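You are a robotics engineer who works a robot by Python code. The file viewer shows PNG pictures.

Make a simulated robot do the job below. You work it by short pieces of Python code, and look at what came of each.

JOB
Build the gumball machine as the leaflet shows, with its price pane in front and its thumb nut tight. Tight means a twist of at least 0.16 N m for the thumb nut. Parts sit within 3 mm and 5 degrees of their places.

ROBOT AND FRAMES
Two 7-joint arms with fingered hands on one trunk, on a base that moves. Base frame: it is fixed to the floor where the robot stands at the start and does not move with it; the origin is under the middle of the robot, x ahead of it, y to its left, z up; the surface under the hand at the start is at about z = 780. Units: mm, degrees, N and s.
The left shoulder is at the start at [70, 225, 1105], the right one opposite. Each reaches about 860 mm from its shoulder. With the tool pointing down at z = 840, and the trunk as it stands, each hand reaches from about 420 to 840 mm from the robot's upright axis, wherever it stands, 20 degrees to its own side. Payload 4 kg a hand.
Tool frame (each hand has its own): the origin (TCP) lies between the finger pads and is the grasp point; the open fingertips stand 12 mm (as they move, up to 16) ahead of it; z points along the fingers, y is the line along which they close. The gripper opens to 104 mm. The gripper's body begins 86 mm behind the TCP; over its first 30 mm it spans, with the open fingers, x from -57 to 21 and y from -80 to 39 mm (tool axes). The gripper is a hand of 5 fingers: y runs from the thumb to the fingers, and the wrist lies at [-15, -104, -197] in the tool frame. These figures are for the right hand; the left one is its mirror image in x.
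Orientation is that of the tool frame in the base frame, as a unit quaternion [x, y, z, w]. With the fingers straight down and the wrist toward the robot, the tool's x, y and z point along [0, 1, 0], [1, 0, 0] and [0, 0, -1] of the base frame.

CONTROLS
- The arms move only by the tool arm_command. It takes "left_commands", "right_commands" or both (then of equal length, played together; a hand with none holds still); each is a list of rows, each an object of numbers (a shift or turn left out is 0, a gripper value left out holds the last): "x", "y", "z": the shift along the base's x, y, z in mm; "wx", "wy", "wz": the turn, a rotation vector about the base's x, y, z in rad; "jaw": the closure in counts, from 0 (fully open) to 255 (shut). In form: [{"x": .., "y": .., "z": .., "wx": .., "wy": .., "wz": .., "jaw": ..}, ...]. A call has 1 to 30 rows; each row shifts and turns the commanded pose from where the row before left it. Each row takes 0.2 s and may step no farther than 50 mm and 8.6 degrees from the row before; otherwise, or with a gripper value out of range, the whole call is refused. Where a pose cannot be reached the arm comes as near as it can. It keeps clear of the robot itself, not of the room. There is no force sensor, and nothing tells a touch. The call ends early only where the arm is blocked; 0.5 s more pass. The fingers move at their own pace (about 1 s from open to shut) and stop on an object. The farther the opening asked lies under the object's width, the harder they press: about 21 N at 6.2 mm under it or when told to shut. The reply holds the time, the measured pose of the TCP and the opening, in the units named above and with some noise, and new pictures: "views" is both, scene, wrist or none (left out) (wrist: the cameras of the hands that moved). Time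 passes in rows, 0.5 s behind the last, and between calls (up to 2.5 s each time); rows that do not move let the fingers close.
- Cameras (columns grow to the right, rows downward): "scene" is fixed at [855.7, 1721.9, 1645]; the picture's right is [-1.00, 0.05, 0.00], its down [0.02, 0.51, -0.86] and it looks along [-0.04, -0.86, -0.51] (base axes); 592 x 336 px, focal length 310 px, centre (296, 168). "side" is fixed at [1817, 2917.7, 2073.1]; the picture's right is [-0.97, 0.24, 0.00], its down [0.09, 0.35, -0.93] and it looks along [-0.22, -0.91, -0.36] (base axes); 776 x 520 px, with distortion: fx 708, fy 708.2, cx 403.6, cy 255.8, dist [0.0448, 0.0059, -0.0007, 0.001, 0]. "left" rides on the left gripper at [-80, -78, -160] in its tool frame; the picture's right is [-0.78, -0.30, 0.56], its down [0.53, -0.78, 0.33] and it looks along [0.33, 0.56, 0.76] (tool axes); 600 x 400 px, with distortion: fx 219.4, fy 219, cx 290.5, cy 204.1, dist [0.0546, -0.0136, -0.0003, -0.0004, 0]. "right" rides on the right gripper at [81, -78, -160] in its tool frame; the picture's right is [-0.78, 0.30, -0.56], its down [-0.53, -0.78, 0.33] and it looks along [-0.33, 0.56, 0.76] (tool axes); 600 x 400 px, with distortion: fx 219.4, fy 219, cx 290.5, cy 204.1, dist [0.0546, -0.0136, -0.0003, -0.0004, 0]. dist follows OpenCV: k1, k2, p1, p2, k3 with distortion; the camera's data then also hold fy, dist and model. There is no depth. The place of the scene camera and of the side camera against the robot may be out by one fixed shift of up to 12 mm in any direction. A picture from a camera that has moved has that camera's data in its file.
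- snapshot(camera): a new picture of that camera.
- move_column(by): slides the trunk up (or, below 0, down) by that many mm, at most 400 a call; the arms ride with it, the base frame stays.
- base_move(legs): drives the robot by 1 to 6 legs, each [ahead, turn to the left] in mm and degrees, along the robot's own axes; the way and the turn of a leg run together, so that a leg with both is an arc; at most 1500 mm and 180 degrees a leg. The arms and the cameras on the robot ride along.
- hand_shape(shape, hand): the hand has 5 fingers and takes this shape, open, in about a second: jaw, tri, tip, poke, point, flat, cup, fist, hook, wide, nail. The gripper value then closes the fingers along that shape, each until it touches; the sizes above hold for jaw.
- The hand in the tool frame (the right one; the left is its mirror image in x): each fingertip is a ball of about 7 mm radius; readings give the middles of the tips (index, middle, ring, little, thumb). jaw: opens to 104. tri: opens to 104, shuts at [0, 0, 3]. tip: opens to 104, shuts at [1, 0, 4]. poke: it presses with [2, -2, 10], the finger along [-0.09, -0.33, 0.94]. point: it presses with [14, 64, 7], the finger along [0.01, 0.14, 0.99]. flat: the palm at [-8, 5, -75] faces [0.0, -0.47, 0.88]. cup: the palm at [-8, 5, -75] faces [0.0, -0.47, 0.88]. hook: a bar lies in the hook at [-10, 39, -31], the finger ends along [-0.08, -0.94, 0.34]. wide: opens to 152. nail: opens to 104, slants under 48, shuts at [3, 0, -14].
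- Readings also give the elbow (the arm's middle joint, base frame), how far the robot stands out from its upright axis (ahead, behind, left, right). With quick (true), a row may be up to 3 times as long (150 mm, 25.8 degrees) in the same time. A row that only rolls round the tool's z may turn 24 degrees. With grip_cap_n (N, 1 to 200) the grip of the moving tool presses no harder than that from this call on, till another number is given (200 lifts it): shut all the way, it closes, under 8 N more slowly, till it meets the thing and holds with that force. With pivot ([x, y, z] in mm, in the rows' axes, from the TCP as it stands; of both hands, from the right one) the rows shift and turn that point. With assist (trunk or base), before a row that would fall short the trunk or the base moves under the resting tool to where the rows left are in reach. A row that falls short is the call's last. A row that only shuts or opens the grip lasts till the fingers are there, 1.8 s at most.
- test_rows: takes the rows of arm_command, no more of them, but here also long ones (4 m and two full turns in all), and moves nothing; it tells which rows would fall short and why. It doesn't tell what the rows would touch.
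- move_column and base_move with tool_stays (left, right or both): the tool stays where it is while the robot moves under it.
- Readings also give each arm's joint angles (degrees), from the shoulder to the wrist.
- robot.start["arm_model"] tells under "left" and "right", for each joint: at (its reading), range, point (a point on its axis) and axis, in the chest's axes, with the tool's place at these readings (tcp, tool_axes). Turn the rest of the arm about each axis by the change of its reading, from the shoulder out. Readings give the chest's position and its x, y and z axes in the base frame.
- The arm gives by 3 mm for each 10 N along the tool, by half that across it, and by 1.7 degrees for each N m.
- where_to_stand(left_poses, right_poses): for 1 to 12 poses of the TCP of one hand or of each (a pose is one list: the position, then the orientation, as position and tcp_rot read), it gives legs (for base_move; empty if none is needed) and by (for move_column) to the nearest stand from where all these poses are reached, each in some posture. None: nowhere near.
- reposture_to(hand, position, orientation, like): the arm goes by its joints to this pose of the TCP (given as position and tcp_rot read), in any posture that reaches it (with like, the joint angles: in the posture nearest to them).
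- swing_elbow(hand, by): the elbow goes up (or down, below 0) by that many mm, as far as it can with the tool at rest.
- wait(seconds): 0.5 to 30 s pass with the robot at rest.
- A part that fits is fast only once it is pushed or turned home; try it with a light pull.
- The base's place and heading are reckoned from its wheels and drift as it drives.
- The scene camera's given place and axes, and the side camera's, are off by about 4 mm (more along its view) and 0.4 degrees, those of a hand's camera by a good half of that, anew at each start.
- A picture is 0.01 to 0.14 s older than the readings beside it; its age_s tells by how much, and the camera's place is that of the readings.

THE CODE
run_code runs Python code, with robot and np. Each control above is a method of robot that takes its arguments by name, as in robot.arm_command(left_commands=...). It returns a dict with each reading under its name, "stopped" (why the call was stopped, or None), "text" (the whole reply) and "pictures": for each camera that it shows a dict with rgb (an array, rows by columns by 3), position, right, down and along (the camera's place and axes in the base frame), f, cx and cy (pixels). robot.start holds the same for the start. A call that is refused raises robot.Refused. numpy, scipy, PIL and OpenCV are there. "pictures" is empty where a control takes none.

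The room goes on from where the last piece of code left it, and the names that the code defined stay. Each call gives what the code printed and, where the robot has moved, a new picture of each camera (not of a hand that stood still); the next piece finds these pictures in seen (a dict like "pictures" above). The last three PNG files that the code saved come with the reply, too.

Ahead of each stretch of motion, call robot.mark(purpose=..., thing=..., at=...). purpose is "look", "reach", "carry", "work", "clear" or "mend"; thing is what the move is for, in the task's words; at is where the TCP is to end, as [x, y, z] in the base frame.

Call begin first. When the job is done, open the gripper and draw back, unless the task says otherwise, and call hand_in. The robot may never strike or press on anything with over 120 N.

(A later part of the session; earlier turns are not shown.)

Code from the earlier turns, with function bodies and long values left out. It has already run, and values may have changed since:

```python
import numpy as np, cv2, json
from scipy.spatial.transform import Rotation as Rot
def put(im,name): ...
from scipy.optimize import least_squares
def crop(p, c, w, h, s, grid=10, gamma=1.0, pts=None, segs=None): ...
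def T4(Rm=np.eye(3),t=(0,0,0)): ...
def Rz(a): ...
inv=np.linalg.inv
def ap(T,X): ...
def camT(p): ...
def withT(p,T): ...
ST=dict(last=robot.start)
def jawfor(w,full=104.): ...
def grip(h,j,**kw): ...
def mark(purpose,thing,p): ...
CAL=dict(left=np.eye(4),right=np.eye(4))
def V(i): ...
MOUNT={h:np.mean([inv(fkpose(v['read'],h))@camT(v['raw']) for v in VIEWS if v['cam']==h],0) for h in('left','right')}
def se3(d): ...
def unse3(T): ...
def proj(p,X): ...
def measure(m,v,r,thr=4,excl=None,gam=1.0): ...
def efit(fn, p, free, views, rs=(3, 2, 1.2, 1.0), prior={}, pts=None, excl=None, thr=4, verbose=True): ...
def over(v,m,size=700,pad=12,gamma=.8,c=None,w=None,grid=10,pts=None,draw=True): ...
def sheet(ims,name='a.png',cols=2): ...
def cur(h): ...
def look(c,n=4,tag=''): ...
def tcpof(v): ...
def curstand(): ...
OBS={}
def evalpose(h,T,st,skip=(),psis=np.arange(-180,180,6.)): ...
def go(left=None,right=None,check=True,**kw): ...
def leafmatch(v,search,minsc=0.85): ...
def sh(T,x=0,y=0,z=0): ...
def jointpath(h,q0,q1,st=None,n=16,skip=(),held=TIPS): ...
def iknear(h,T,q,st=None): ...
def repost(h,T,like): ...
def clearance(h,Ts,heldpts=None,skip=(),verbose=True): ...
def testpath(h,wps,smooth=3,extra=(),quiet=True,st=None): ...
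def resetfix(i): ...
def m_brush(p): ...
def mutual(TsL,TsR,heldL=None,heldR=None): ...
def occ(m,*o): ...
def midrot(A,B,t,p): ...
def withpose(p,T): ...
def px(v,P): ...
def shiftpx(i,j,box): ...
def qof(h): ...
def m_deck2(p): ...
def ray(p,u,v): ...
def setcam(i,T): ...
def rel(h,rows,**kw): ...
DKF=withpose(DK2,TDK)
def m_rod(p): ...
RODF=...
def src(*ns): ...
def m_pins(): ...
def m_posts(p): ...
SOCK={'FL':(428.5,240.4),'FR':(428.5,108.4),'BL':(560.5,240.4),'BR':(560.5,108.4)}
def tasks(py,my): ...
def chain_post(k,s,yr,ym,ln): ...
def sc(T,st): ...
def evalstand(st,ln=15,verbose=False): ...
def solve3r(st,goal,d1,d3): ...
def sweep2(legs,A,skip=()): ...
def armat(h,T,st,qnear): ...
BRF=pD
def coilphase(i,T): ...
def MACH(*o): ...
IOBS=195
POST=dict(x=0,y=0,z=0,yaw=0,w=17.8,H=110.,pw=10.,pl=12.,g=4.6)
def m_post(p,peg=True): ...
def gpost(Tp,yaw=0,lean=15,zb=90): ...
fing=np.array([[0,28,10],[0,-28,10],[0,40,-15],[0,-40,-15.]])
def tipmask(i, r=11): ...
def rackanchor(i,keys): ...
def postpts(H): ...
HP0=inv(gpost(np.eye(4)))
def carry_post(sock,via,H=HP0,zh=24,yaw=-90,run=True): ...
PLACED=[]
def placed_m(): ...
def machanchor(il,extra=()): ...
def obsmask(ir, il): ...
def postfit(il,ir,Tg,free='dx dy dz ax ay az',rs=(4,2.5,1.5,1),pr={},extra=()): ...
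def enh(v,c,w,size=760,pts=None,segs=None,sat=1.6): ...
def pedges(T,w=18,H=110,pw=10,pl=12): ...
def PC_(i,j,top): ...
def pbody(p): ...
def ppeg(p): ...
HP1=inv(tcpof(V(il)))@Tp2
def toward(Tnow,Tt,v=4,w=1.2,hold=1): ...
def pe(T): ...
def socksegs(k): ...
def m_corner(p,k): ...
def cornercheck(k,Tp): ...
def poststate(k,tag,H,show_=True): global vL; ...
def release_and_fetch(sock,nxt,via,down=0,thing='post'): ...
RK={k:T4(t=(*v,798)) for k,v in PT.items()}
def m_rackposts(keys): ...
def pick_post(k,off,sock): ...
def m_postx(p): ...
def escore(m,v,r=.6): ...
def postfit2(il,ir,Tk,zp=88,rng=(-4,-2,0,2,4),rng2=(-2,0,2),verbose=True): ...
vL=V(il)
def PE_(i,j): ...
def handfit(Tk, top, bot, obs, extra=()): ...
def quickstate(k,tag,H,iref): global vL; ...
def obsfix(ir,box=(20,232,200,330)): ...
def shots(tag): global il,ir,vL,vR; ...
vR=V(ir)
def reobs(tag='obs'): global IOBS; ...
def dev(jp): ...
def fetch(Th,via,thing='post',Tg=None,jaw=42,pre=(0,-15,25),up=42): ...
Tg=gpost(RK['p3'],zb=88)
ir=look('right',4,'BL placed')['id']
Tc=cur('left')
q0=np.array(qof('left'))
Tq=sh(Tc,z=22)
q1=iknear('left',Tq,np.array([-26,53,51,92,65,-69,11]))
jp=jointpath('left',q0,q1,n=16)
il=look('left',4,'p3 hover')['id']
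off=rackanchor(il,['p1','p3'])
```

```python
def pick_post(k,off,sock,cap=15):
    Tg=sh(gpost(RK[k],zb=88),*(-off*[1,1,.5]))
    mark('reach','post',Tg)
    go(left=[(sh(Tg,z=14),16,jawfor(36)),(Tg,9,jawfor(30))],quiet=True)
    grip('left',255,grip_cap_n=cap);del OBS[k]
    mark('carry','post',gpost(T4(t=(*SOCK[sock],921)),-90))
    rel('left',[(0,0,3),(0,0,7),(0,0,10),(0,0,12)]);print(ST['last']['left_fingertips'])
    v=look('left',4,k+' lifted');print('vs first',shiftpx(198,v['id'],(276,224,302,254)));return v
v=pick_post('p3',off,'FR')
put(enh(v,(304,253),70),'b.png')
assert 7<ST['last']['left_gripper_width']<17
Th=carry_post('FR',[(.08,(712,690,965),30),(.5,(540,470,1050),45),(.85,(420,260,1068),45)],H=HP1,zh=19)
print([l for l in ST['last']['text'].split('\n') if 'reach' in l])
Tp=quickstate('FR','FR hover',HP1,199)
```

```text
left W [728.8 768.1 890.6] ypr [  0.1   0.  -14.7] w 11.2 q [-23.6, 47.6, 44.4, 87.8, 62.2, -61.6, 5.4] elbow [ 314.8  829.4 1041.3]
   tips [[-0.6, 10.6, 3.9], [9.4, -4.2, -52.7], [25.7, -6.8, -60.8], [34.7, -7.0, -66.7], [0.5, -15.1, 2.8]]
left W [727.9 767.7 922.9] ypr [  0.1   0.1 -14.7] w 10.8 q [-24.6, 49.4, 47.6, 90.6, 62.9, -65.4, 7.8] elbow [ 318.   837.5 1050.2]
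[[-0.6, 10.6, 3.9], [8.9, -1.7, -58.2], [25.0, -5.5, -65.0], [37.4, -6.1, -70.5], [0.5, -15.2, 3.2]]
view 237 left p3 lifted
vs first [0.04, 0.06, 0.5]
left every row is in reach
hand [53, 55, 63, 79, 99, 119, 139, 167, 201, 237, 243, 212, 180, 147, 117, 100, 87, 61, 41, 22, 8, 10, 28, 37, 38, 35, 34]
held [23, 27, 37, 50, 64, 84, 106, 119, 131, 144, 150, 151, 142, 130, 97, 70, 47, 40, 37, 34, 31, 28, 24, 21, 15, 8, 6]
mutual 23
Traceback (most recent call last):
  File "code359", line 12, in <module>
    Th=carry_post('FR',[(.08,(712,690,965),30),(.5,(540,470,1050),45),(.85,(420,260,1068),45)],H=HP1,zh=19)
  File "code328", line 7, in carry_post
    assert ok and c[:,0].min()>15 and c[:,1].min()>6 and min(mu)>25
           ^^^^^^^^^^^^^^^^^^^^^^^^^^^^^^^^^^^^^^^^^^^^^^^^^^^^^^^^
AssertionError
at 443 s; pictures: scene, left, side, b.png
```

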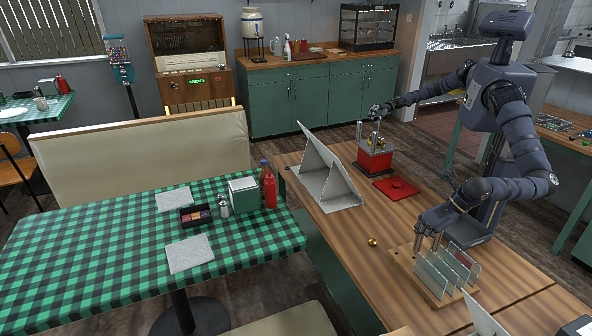

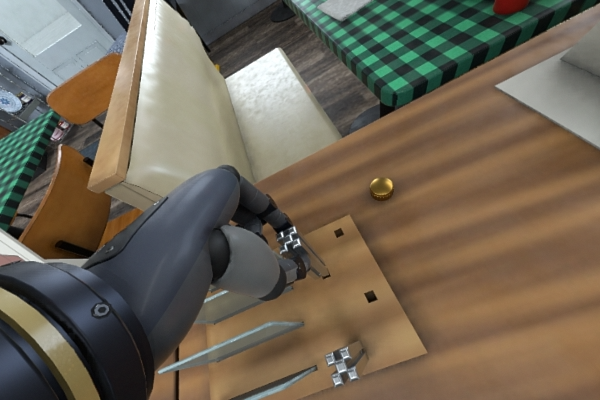

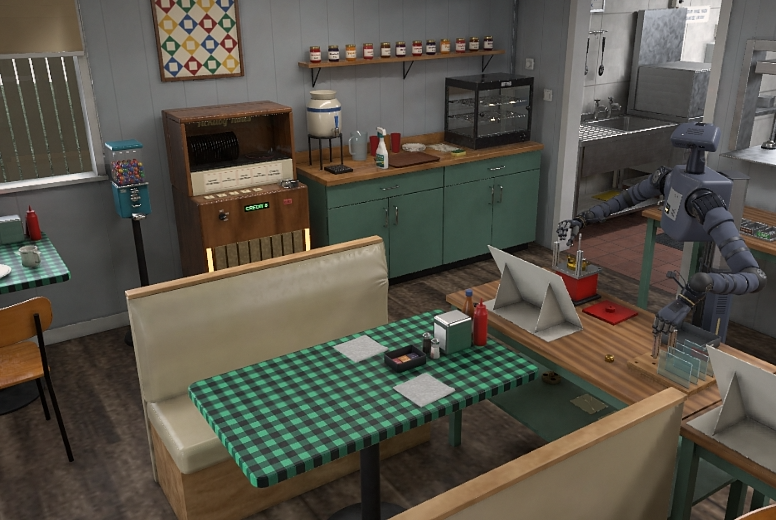

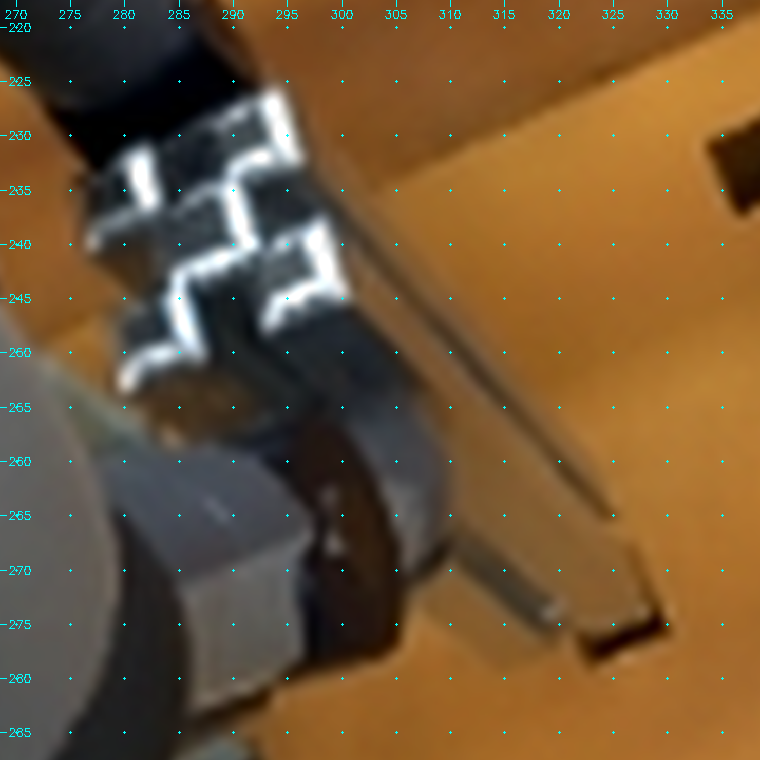

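```python
def carry_post(sock,via,H=HP0,zh=24,yaw=-90,run=True,pre=(0,0,14)):
    Tc=cur('left');Th=T4(Rz(yaw),(*SOCK[sock],921+zh))@inv(H)
    WL=[(midrot(Tc,Th,t,P),v,255,7) for t,P,v in via]+[(sh(Th,*pre),24,255),(Th,9,255)]
    ok,Ts=testpath('left',WL,quiet=False,extra=[sh(Th,z=-zh)]);c=clearance('left',Ts,postpts(H));mu=mutual(Ts,[cur('right')]*len(Ts),postpts(H));print('mutual',min(mu))
    assert ok and c[:,0].min()>15 and c[:,1].min()>4 and min(mu)>18
    if run: go(left=WL,hold=2);print([l for l in ST['last']['text'].split('\n') if 'reach' in l])
    return Th
Th=carry_post('FR',[(.08,(712,690,965),30),(.5,(535,480,1050),45),(.85,(402,270,1066),45),(.97,(398,160,1064),40)],H=HP1,zh=19,pre=(-8,4,16))
Tp=quickstate('FR','FR hover',HP1,199)
```

```text
left every row is in reach
hand [53, 55, 63, 78, 98, 117, 135, 162, 195, 229, 252, 224, 194, 164, 135, 116, 108, 77, 46, 32, 34, 41, 40, 38, 35, 34]
held [23, 26, 36, 50, 63, 82, 105, 118, 131, 143, 153, 153, 146, 141, 112, 83, 57, 45, 45, 44, 38, 29, 21, 14, 8, 6]
mutual 23
left W [ 430.7  108.7 1030.9] ypr [-89.6   1.9 -14.9] w 10.4 q [56.0, 16.1, -50.7, 100.1, 65.4, -78.9, 13.5] elbow [ 510.3  496.6 1066.7]
   err [ 0.6  1.5 -0.1] [-0.  -0.   0.1] rows 27
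[]
view 238 left FR hover
view 239 right FR hover obs
obs sway (0.07, 0.38, -0.75)
anchor 238 n [18, 23] 14 shift W [1.4, 0.98, 3.64] rot [0.03, 0.42, -0.0] med 0.12
true-read [0.1 1.3 3.2]
dx=-1.23(0.19) dy=-0.38(30.00)
   n/medres: [(238, 13, 0.24)]
in hand top [0.11, -0.44, 0.06] low [0.42, -0.31, 0.06] ypr [-90.1   0.1  -0.3] tip - socket [ 0.1  3.  10.1]
at 448 s; pictures: scene, left, side, a.png
```

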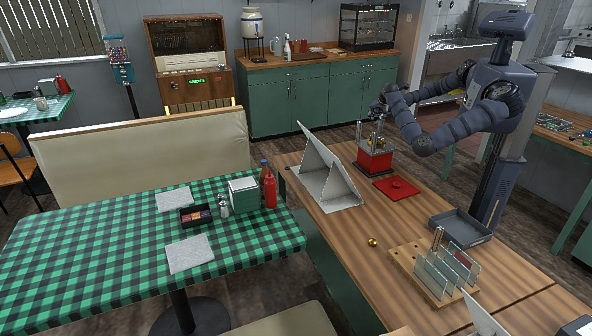

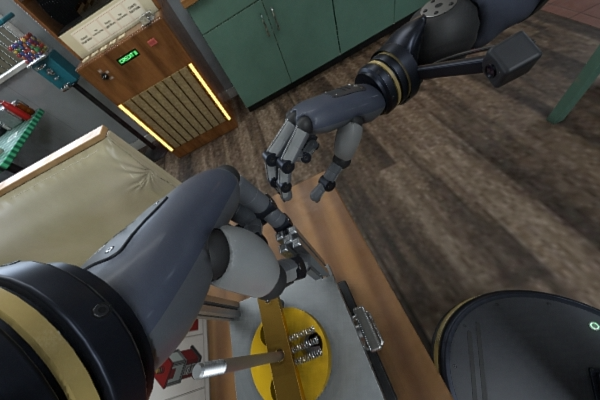

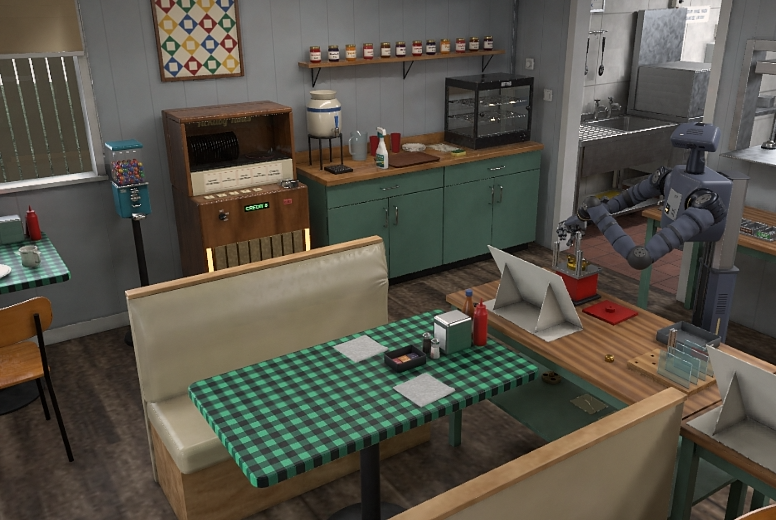

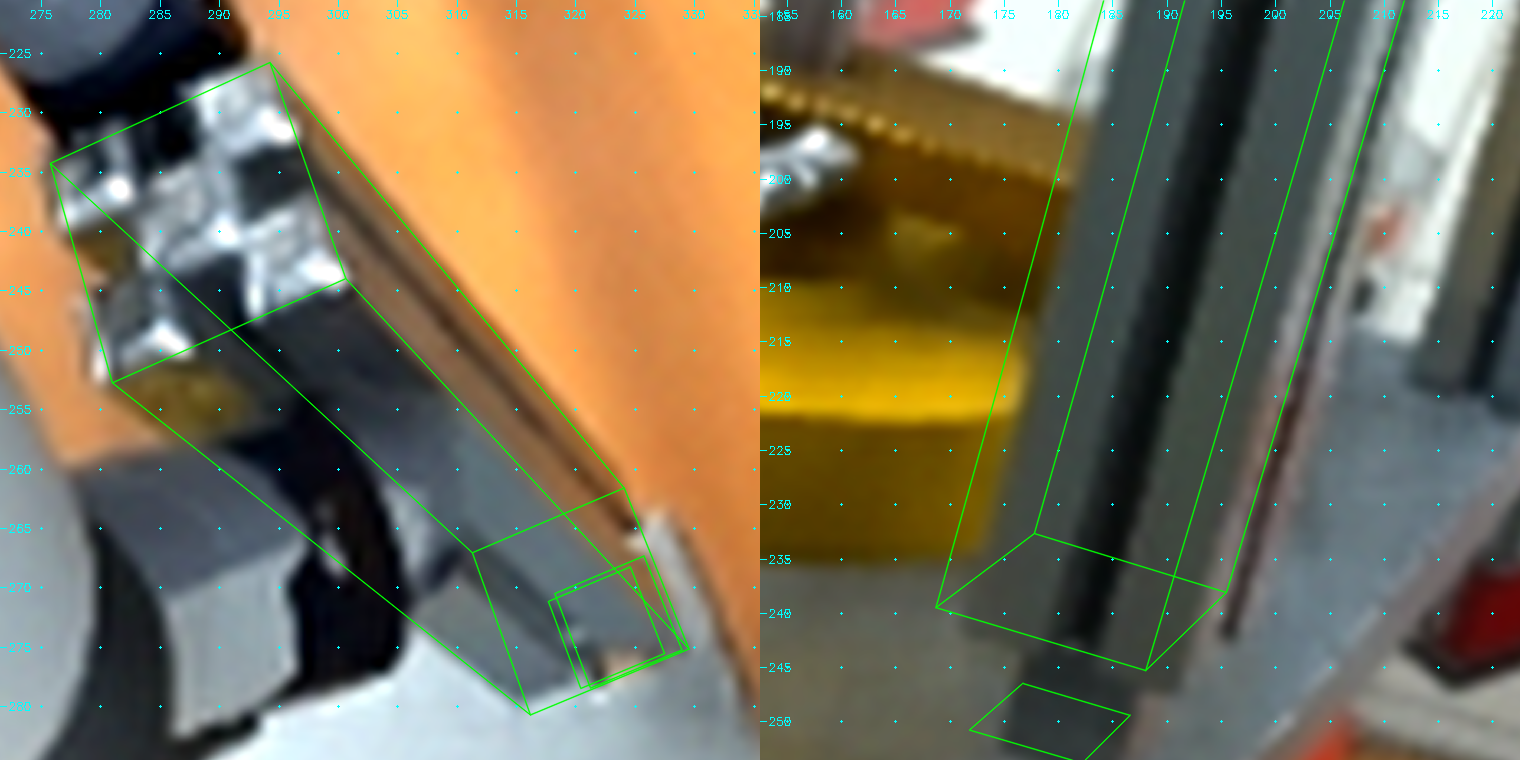

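```python
def jointfix(il,ir,H,mheld,mstat,rs=(4,2.5,1.5,1),sp=2.5,sr=.12,exl=('pin','hole','big','top'),exr=None,wr=1.):
    # left camera pose from static models in the left view and the held part in the observer's view
    tot=np.eye(4);MC=inv(MOUNT['left']@CAL['left'])@H
    for r in rs:
        v=V(il);w=V(ir);C=camT(v);ms=[(m,measure(m,v,min(r,3),4,list(exl))) for m in mstat];mh=mheld(C@MC);mo=measure(mh,w,r,4,exr)
        X,uv=leafmatch(v,3);P=mh.pts(w['position'])[mo[0]]
        def f(x):
            Cn=C@se3(x);u=withT(v,Cn);o=[((proj(u,m.pts(u['position'])[i])-q)*n).sum(1)*wt/.3 for m,(i,q,n,wt) in ms if len(i)]
            if len(X)>8:o.append((proj(u,X)-uv).ravel()/.5*min(1,np.sqrt(15/len(X))))
            if len(P):o.append(((proj(w,ap(Cn@inv(C),P))-mo[1])*mo[2]).sum(1)*mo[3]/.3*wr)
            y=unse3(tot@se3(x));return np.concatenate(o+[y[:3]/sp,y[3:]/sr])
        so=least_squares(f,np.zeros(6),loss='cauchy',f_scale=max(1,r*.7));tot=tot@se3(so.x);setcam(il,C@se3(so.x))
    print('joint n',[len(k[1][0]) for k in ms],len(X),len(P),'med',round(float(np.median(np.abs(so.fun))*.3),2),'rot',unse3(tot)[3:].round(2),'true-read',tcpof(V(il))[:3,3]-cur('left')[:3,3])
    return tcpof(V(il))@H
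def statics(*extra):
    pm=placed_m();oc=[*MACH(),*pm,*extra]
    return [occ(m_deck2(DKF),m_rod(RODF),*oc),occ(m_brush(BRF),m_rod(RODF),*pm,*extra),occ(m_rod(dict(RODF,z0=962)),m_brush(BRF),*pm,*extra)]
def poststate2(k,tag,H,iref,new=True):
    global vL,vR
    if new: shots(tag)
    else: resetfix(il)
    tipmask(il);obsmask(ir,il);T=cur('left')@H
    T=jointfix(il,ir,H,lambda T:occ(m_post(withpose(POST,T)),*MACH(),m_rod(RODF),m_deck2(DKF),*placed_m()),statics(m_post(withpose(POST,T))),exl=('pin','hole','big','top','post'))
    vL,vR=V(il),V(ir);cornercheck(k,T)
    print('in hand top',shiftpx(iref,il,(276,226,298,250)),'ypr',Rot.from_matrix(T[:3,:3]).as_euler('ZYX',degrees=True),'tip - socket',ap(T,[0,0,-12])-[*SOCK[k],921])
    sheet([enh(vL,(304,253),64,segs=pe(T)+socksegs(k)),enh(vR,px(vR,ap(T,[0,0,5])),56,segs=pe(T)+socksegs(k))]);return T
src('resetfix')
Tp=poststate2('FR','',HP1,199,new=False)
```

```text
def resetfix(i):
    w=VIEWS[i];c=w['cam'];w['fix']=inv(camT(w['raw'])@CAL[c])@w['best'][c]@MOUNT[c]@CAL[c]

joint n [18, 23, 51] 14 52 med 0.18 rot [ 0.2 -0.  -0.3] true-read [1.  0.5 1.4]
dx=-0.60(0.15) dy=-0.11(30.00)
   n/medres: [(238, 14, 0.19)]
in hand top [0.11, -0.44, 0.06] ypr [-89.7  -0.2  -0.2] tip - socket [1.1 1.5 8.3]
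at 448 s; pictures: a.png
```

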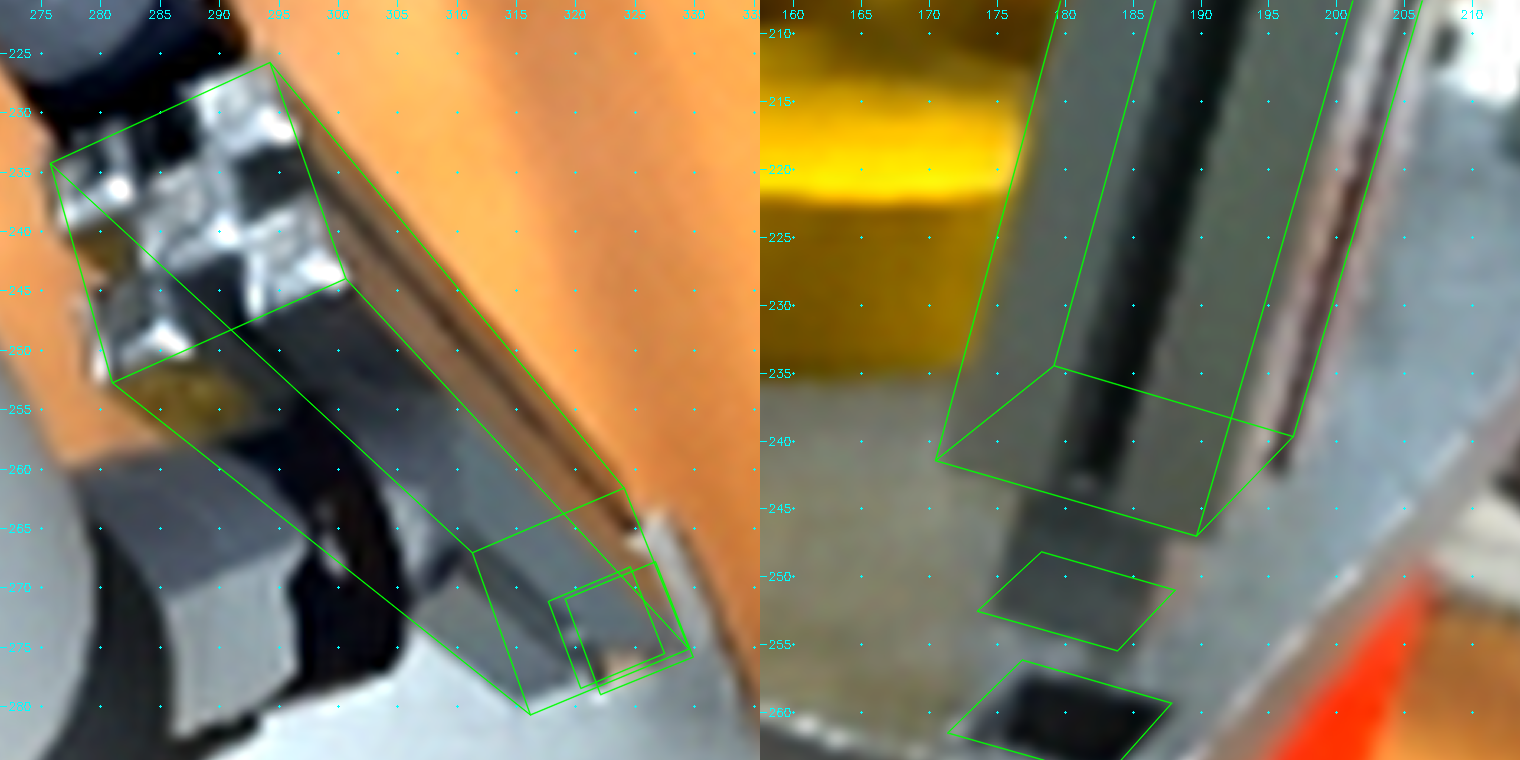

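```python
def obsfix(ir,box=(10,250,150,380)):
    setcam(ir,camT(V(IOBS)));s,dx,dy=shiftpx(IOBS,ir,box)
    c=np.array([(box[0]+box[2])/2,(box[1]+box[3])/2]);o,r0=ray(V(ir),*c);o,r1=ray(V(ir),*(c+[dx,dy]))
    ax=np.cross(r1,r0);T=camT(V(ir));T[:3,:3]=Rot.from_rotvec(ax).as_matrix()@T[:3,:3];setcam(ir,T);return s,dx,dy
print(obsfix(ir),shiftpx(IOBS,ir,(165,257,200,285)));vR=V(ir)
sheet([enh(vR,(183,254),34),enh(V(IOBS),(183,254),34,segs=socksegs('FR'))])
```

```text
(0.03, 0.31, -0.75) [0.12, 0.56, -0.75]
at 448 s; pictures: a.png
```

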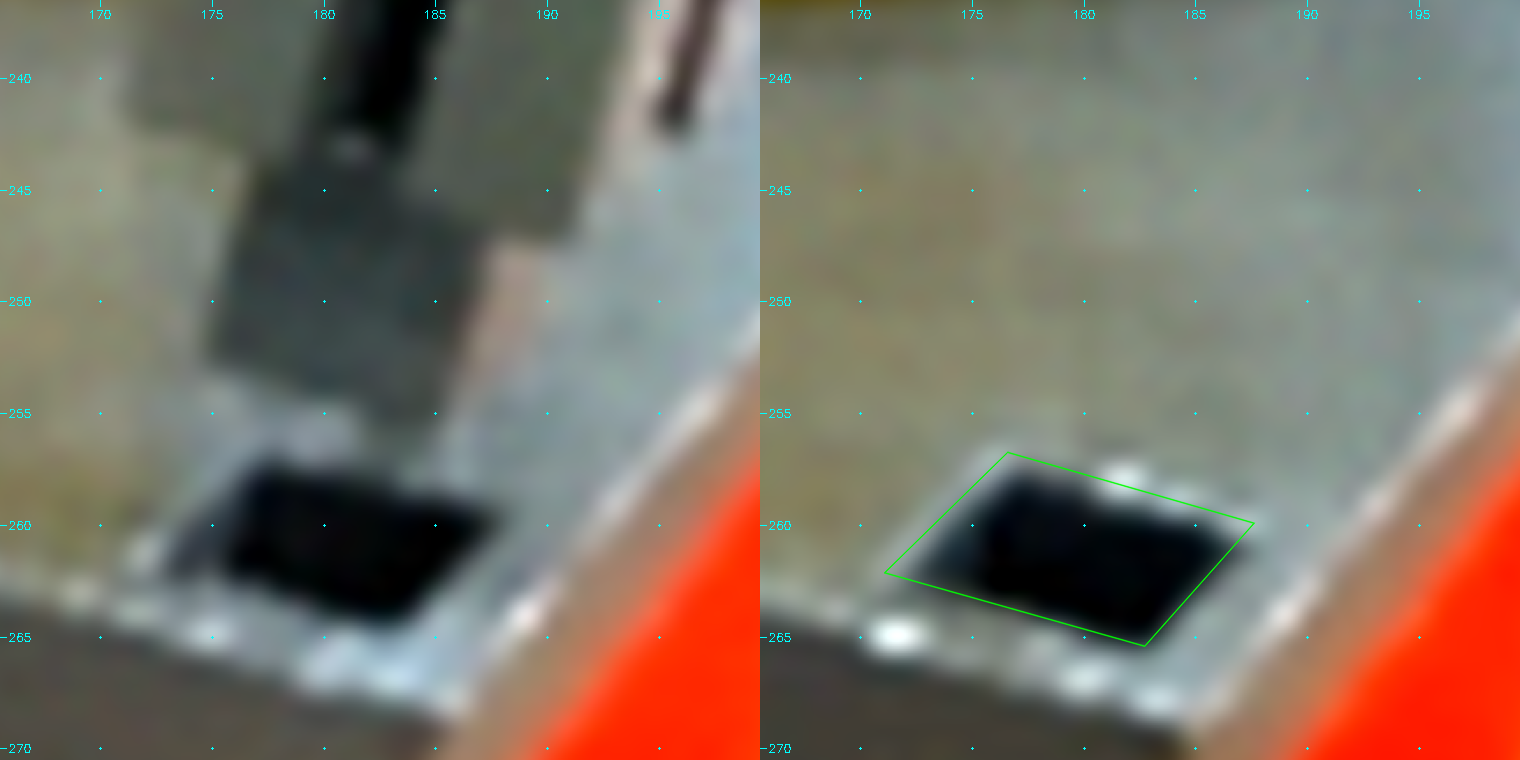

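```python
rel('left',[(-.7,-.6,-3),(-.7,-.6,-3),(0,0,0)])
Tp=poststate2('FR','FR low',HP1,199)
put(enh(vR,(183,254),34),'b.png')
```

```text
left W [ 428.9  106.2 1023.3] ypr [-89.7   1.9 -14.9] w 10.4 q [55.5, 15.9, -51.2, 99.9, 64.8, -78.3, 13.4] elbow [ 507.4  498.6 1066.5]
view 240 left FR low
view 241 right FR low obs
obs sway (0.03, 0.38, -0.75)
joint n [16, 22, 51] 12 52 med 0.26 rot [ 0.3 -0.1 -0.4] true-read [1.1 1.  2.9]
dx=-0.59(0.16) dy=-0.01(30.00)
   n/medres: [(240, 14, 0.28)]
in hand top [0.1, -0.38, 0.06] ypr [-89.6  -0.3  -0.3] tip - socket [-0.7 -0.6  2.1]
at 449 s; pictures: scene, left, side, a.png, b.png
```

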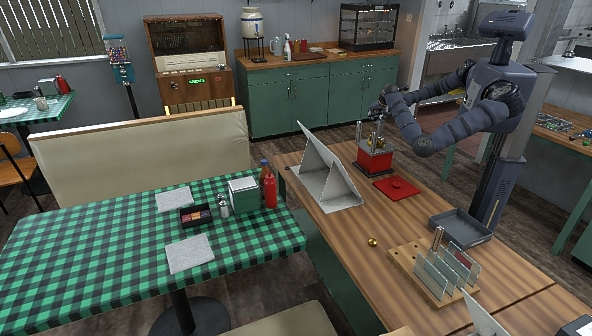

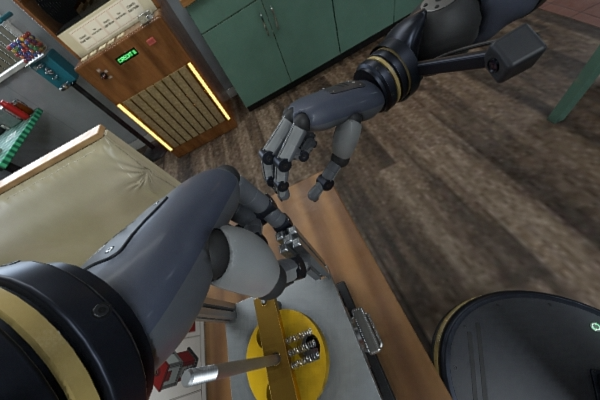

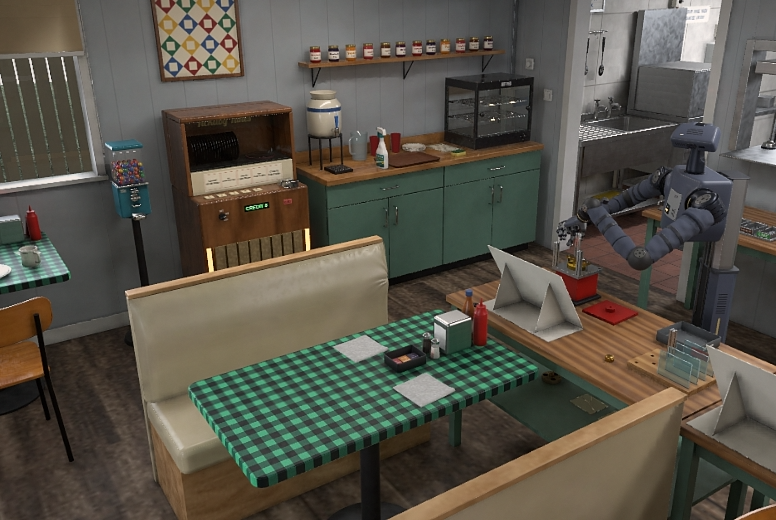

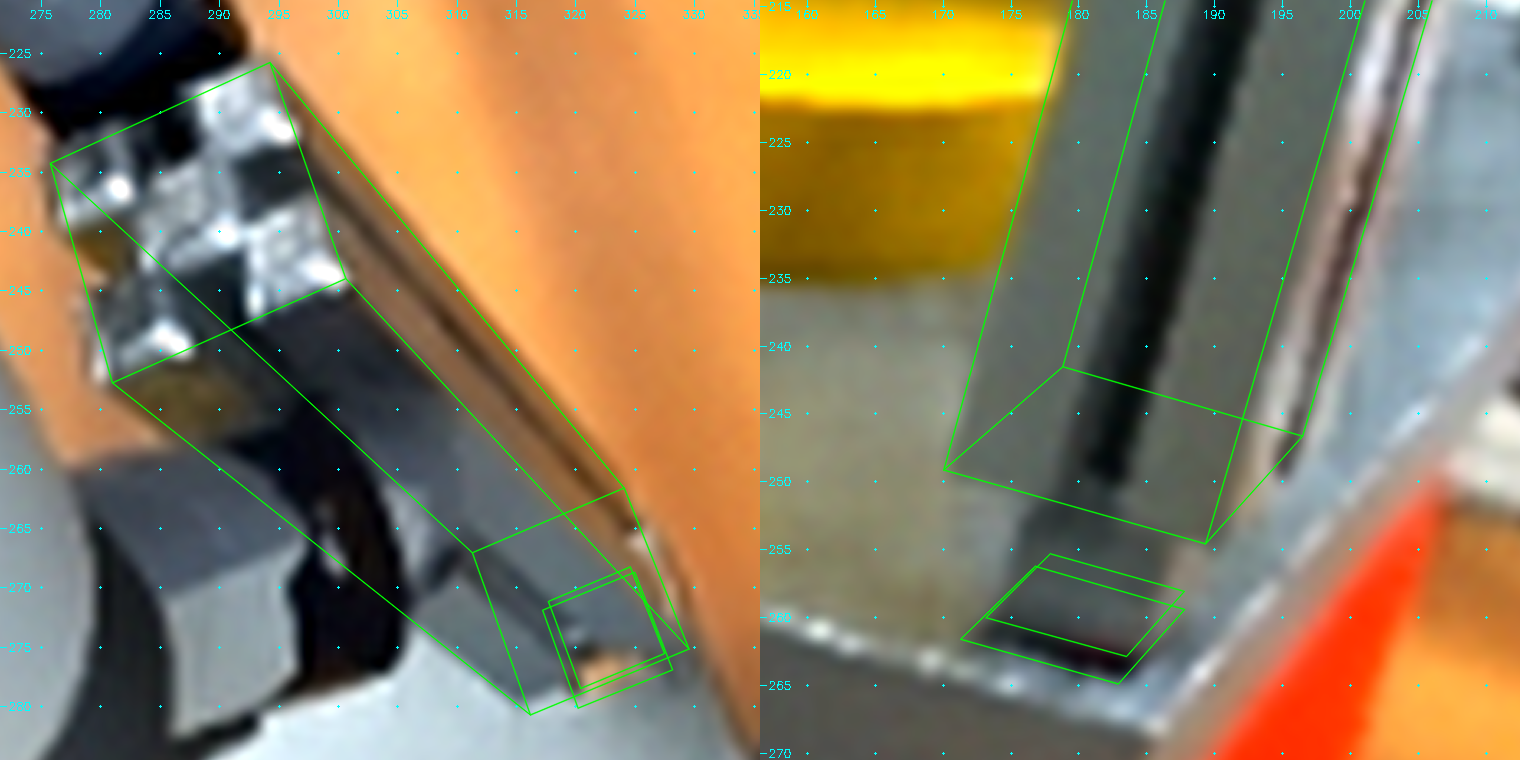

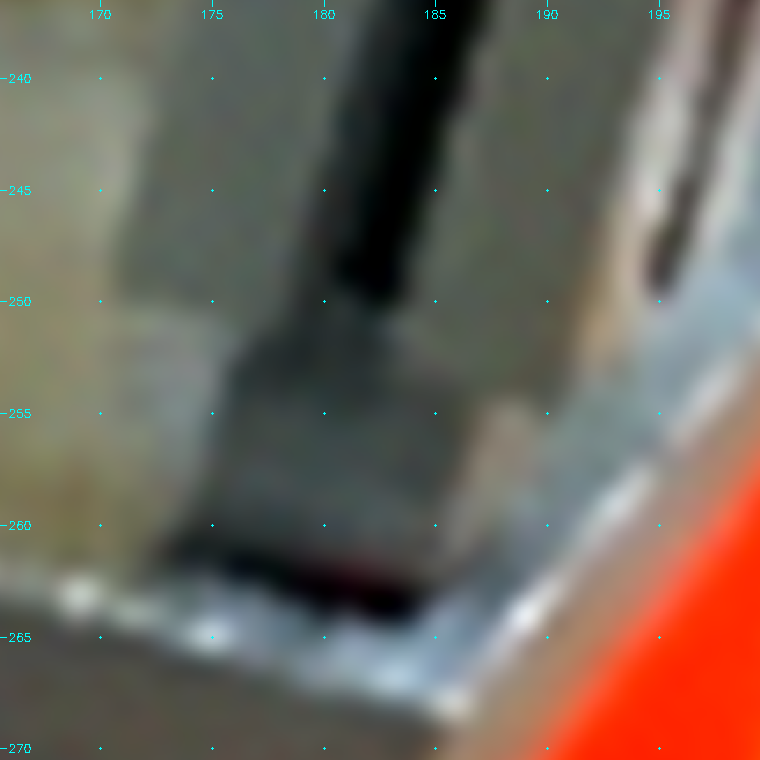

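```python
iprev=il
rel('left',[(.2,.5,-1),(0,0,-1.8),(0,0,-2.2),(0,0,-2.5)])
shots('FR in');print('in hand',shiftpx(iprev,il,(276,226,298,250)))
put(enh(vR,(183,254),34),'b.png')
```

```text
left W [ 430.4  106.9 1016.2] ypr [-89.7   1.8 -14.8] w 10.4 q [54.8, 16.1, -51.5, 99.7, 64.4, -77.6, 12.8] elbow [ 504.9  497.  1062.9]
view 242 left FR in
view 243 right FR in obs
obs sway (0.03, 0.38, -0.75)
in hand [0.05, 0.0, -0.25]
at 450 s; pictures: scene, left, side, b.png
```

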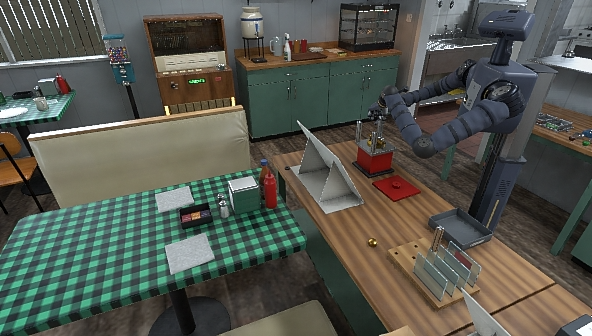

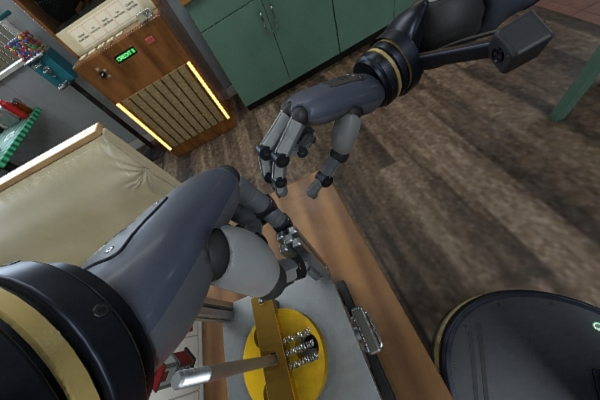

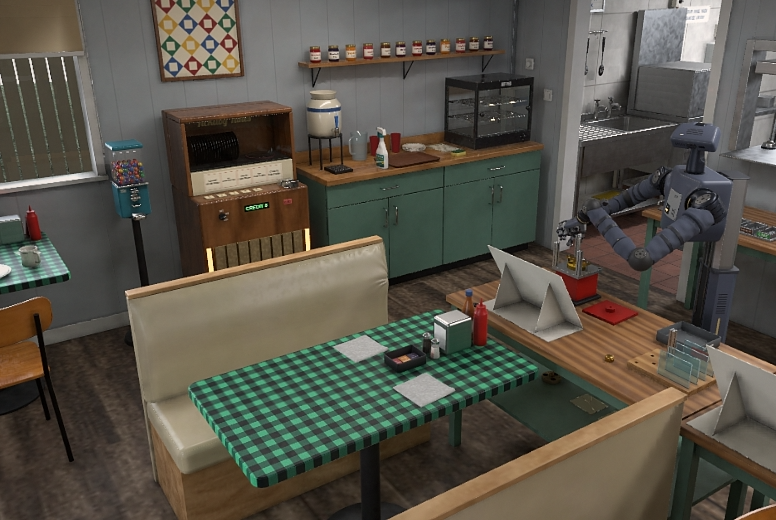

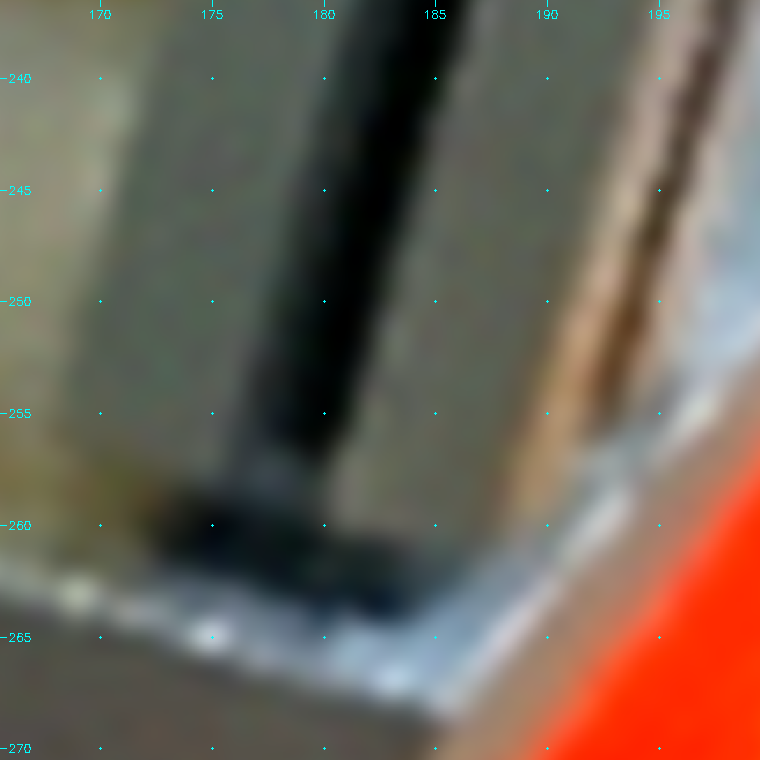

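```python
mark('work','post',sh(cur('left'),z=-7.8))
rel('left',[(0,0,-3),(0,0,-2.6),(0,0,-2.2),(0,0,0)])
release_and_fetch('FR',None,None)
Tg=gpost(RK['p1'],zb=88)
fetch(sh(Tg,z=38),[(.03,(400,165,1068),36),(.15,(405,280,1066),45),(.6,(560,560,1030),48)],Tg=Tg)
il=look('left',4,'p1 hover')['id'];off=rackanchor(il,['p1'])
ir=look('right',4,'FR placed')['id'];print(obsfix(ir))
p=efit(lambda p:occ(m_post(p,False)),withpose(POST,PLACED[2]),'dy dz ax',[V(ir)],rs=(2,1.2,1))
sheet([over(V(il),m_rackposts(['p1']),size=700,pad=30),enh(V(ir),(190,200),180,size=700,segs=pe(PLACED[2])[4:6])])
```

```text
left W [ 429.8  105.6 1010.1] ypr [-89.7   1.9 -14.8] w 10.4 q [54.1, 16.1, -51.8, 99.4, 64.0, -76.9, 12.3] elbow [ 503.5  500.6 1058.7]
left W [ 429.5  107.  1009.6] ypr [-89.7   1.9 -14.8] w 37.5 q [54.0, 16.3, -51.7, 99.7, 64.0, -77.0, 12.4] elbow [ 506.5  498.9 1059.7]
left every row is in reach
hand [14, 19, 32, 41, 40, 30, 40, 74, 109, 121, 143, 177, 208, 243, 239, 201, 166, 134, 107, 84, 69, 58, 51, 49]
held [17, 17, 17, 17, 21, 37, 69, 82, 98, 119, 123, 146, 181, 222, 218, 199, 183, 151, 115, 79, 49, 32, 25, 22]
left W [641.9 768.  927.1] ypr [ -0.3  -0.1 -15. ] w 42.2 q [-32.6, 36.0, 59.7, 106.9, 61.9, -72.7, 5.9] elbow [ 243.6  824.4 1019.5]
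   err [ 0.9 -0.2 -0.1] [-0.   0.1 -0.3] rows 24
[]
view 244 left p1 hover
anchor 244 n [34] 0 shift W [1.65, 1.05, -5.71] rot [0.02, 0.0, -0.01] med 0.13
true-read [ 1.7  1.  -5.7]
view 245 right FR placed
(0.06, 1.31, -0.19)
dy=0.47(0.15) dz=0.58(0.11) ax=0.31(0.13)
   n/medres: [(245, 59, 0.27)]
at 458 s; pictures: scene, left, side, a.png
```

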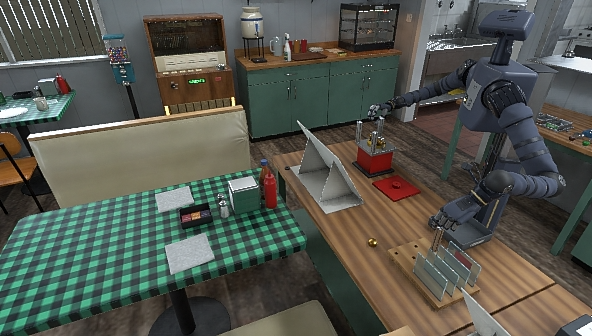

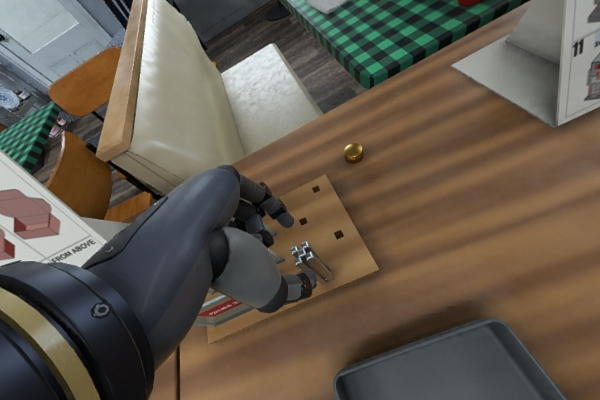

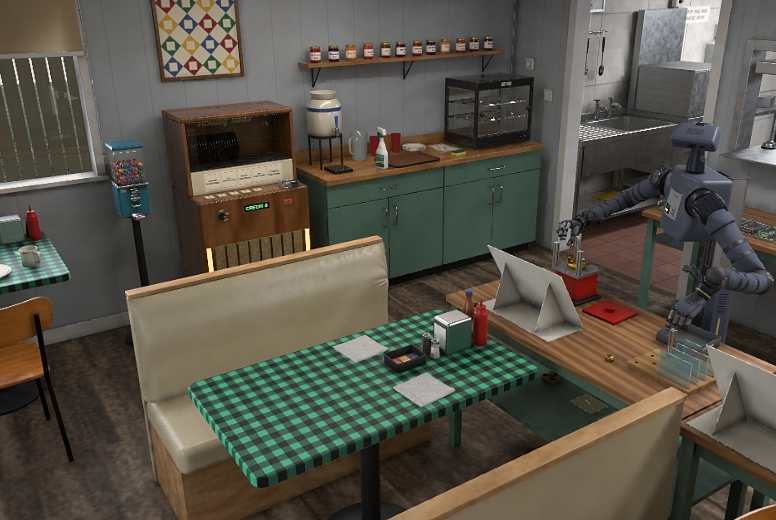

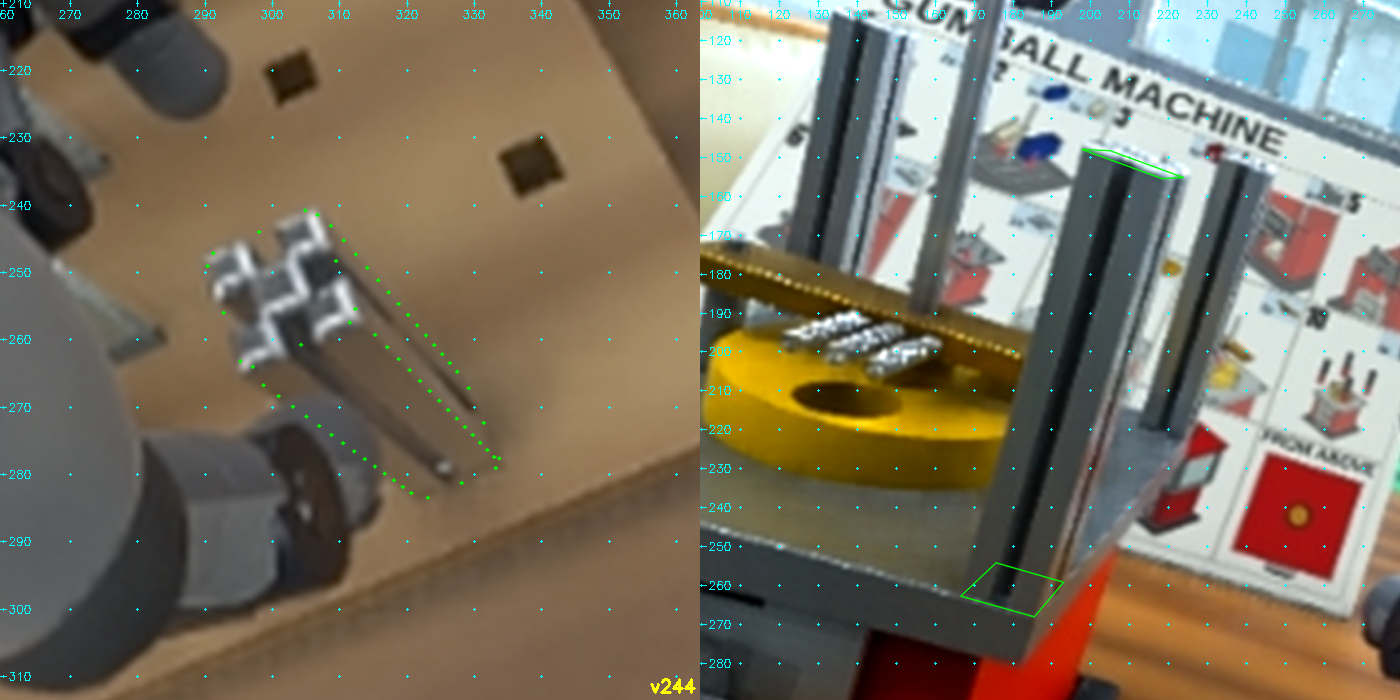

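```python
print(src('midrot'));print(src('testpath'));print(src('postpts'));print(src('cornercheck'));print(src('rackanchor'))
print(RK); print(HP1.round(2)); print(cur('left').round(2))
print(OBS.keys())
v=V(244)
sheet([crop(v,px(v,ap(RK['p1'],[0,0,70])),120)])
```

```text
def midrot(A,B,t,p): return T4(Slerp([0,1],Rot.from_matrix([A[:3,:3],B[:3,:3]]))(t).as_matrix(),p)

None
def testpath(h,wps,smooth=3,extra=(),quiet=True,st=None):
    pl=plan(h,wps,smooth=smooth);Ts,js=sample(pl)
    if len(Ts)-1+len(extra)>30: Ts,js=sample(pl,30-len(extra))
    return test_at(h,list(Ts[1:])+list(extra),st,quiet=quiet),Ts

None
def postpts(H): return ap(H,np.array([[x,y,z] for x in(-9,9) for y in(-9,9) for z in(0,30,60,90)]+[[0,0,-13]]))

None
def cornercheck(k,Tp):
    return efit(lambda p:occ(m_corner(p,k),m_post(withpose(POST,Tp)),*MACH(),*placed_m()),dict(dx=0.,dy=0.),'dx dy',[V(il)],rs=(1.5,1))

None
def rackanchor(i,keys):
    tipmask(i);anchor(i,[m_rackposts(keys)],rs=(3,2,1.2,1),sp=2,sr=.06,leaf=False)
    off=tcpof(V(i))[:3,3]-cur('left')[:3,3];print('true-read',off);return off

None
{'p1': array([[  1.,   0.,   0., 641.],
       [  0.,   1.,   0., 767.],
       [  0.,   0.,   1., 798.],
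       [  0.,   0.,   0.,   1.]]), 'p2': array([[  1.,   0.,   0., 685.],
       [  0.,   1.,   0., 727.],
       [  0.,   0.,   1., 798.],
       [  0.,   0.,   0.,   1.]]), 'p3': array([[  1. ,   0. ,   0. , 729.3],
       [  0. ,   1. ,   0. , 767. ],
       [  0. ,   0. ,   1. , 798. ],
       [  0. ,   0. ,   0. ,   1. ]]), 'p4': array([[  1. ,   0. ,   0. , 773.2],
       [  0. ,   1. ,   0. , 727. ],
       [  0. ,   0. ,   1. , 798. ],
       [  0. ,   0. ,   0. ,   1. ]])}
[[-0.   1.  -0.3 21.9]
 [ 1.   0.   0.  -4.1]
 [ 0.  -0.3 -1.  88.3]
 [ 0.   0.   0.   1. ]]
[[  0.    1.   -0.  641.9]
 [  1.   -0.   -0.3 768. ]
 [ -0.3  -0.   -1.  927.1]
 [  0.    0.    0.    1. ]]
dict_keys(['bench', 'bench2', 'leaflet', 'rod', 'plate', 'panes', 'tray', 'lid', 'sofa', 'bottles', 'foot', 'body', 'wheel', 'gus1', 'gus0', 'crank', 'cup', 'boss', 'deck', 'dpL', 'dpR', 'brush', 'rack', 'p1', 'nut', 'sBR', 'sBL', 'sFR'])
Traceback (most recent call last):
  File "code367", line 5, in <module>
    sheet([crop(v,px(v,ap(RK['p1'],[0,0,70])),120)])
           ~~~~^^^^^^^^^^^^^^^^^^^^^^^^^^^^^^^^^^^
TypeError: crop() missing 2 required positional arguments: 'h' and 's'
at 458 s; pictures: none, as the robot has not moved
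```

```python
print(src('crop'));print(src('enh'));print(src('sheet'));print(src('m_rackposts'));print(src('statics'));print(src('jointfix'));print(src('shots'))
v=V(244);resetfix(244);v=V(244)
sheet([enh(v,px(v,ap(RK['p1'],[0,0,70])),140,segs=pe(RK['p1']))])
Tl=sh(gpost(RK['p1'],zb=88),z=32);Th=T4(Rz(-90),(*SOCK['FL'],921+19))@inv(HP1)
print(Tl[:3,3],Th[:3,3]); print(OBS['nut'],OBS['panes'],OBS['rack'])
```

```text
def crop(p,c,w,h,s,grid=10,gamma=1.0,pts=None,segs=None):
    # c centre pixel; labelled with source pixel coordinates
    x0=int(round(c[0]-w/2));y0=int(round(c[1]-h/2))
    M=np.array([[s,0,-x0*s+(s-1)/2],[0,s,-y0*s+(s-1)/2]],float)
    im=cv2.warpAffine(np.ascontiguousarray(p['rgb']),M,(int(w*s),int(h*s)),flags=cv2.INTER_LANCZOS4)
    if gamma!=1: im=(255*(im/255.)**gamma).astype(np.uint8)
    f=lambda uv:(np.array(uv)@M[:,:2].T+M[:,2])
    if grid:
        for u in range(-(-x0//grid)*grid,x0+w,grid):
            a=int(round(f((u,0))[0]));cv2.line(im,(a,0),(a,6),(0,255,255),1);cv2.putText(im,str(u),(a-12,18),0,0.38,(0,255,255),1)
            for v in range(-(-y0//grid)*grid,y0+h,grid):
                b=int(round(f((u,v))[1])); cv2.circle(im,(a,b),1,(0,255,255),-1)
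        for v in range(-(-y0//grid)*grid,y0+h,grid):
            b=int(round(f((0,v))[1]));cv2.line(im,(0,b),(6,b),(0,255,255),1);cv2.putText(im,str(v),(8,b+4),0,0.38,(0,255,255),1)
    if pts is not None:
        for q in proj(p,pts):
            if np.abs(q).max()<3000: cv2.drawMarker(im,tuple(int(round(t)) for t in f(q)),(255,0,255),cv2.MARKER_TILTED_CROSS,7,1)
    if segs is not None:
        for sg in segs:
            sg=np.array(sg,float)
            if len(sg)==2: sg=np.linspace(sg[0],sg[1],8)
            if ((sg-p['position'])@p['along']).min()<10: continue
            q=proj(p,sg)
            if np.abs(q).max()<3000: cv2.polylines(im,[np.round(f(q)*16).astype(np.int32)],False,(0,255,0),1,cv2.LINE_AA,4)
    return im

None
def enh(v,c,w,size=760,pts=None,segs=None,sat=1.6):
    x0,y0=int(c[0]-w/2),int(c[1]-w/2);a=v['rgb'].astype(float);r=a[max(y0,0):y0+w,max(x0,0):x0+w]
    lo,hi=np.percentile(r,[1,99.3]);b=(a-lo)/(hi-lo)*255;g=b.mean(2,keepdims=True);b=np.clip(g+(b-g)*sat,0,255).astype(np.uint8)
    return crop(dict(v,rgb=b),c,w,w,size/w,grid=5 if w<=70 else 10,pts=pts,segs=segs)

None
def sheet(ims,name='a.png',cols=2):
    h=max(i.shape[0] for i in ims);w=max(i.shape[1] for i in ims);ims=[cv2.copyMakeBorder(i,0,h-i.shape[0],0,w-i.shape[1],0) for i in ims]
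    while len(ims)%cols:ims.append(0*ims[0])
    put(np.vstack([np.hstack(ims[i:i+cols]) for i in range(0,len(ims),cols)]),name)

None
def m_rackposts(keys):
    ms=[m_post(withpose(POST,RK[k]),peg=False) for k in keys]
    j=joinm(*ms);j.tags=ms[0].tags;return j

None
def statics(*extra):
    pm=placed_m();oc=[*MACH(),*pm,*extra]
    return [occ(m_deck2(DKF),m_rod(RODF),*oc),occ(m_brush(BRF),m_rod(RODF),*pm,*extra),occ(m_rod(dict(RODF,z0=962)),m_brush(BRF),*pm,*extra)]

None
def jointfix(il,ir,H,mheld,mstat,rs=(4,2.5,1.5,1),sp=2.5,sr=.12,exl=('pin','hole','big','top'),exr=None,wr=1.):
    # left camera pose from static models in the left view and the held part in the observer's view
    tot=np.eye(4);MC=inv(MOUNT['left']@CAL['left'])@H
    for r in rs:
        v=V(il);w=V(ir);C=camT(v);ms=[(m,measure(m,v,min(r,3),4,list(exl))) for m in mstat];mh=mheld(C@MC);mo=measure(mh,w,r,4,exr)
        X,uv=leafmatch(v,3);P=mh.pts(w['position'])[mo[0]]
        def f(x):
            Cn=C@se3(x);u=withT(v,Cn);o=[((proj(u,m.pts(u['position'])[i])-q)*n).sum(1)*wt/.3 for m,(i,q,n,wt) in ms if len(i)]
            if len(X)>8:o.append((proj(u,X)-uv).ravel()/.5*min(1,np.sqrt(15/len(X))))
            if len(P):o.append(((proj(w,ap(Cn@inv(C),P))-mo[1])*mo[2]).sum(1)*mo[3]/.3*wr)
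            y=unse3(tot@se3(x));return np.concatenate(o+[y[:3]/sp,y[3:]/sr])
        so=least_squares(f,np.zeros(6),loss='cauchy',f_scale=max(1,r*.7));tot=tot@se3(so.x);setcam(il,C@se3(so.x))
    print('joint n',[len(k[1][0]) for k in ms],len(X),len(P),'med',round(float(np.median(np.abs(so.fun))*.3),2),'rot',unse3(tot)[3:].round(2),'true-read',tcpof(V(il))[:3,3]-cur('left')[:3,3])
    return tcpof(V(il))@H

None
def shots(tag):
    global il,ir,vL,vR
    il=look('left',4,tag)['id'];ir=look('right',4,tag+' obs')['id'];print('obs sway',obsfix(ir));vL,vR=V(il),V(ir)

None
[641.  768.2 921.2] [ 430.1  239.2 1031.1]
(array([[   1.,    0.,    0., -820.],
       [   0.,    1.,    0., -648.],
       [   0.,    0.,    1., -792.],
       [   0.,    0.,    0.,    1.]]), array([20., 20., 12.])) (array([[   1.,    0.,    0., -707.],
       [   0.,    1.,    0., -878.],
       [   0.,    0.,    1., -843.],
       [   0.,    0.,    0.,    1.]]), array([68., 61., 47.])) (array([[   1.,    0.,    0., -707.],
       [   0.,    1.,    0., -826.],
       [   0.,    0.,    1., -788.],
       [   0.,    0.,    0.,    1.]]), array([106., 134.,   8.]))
at 458 s; pictures: a.png
```

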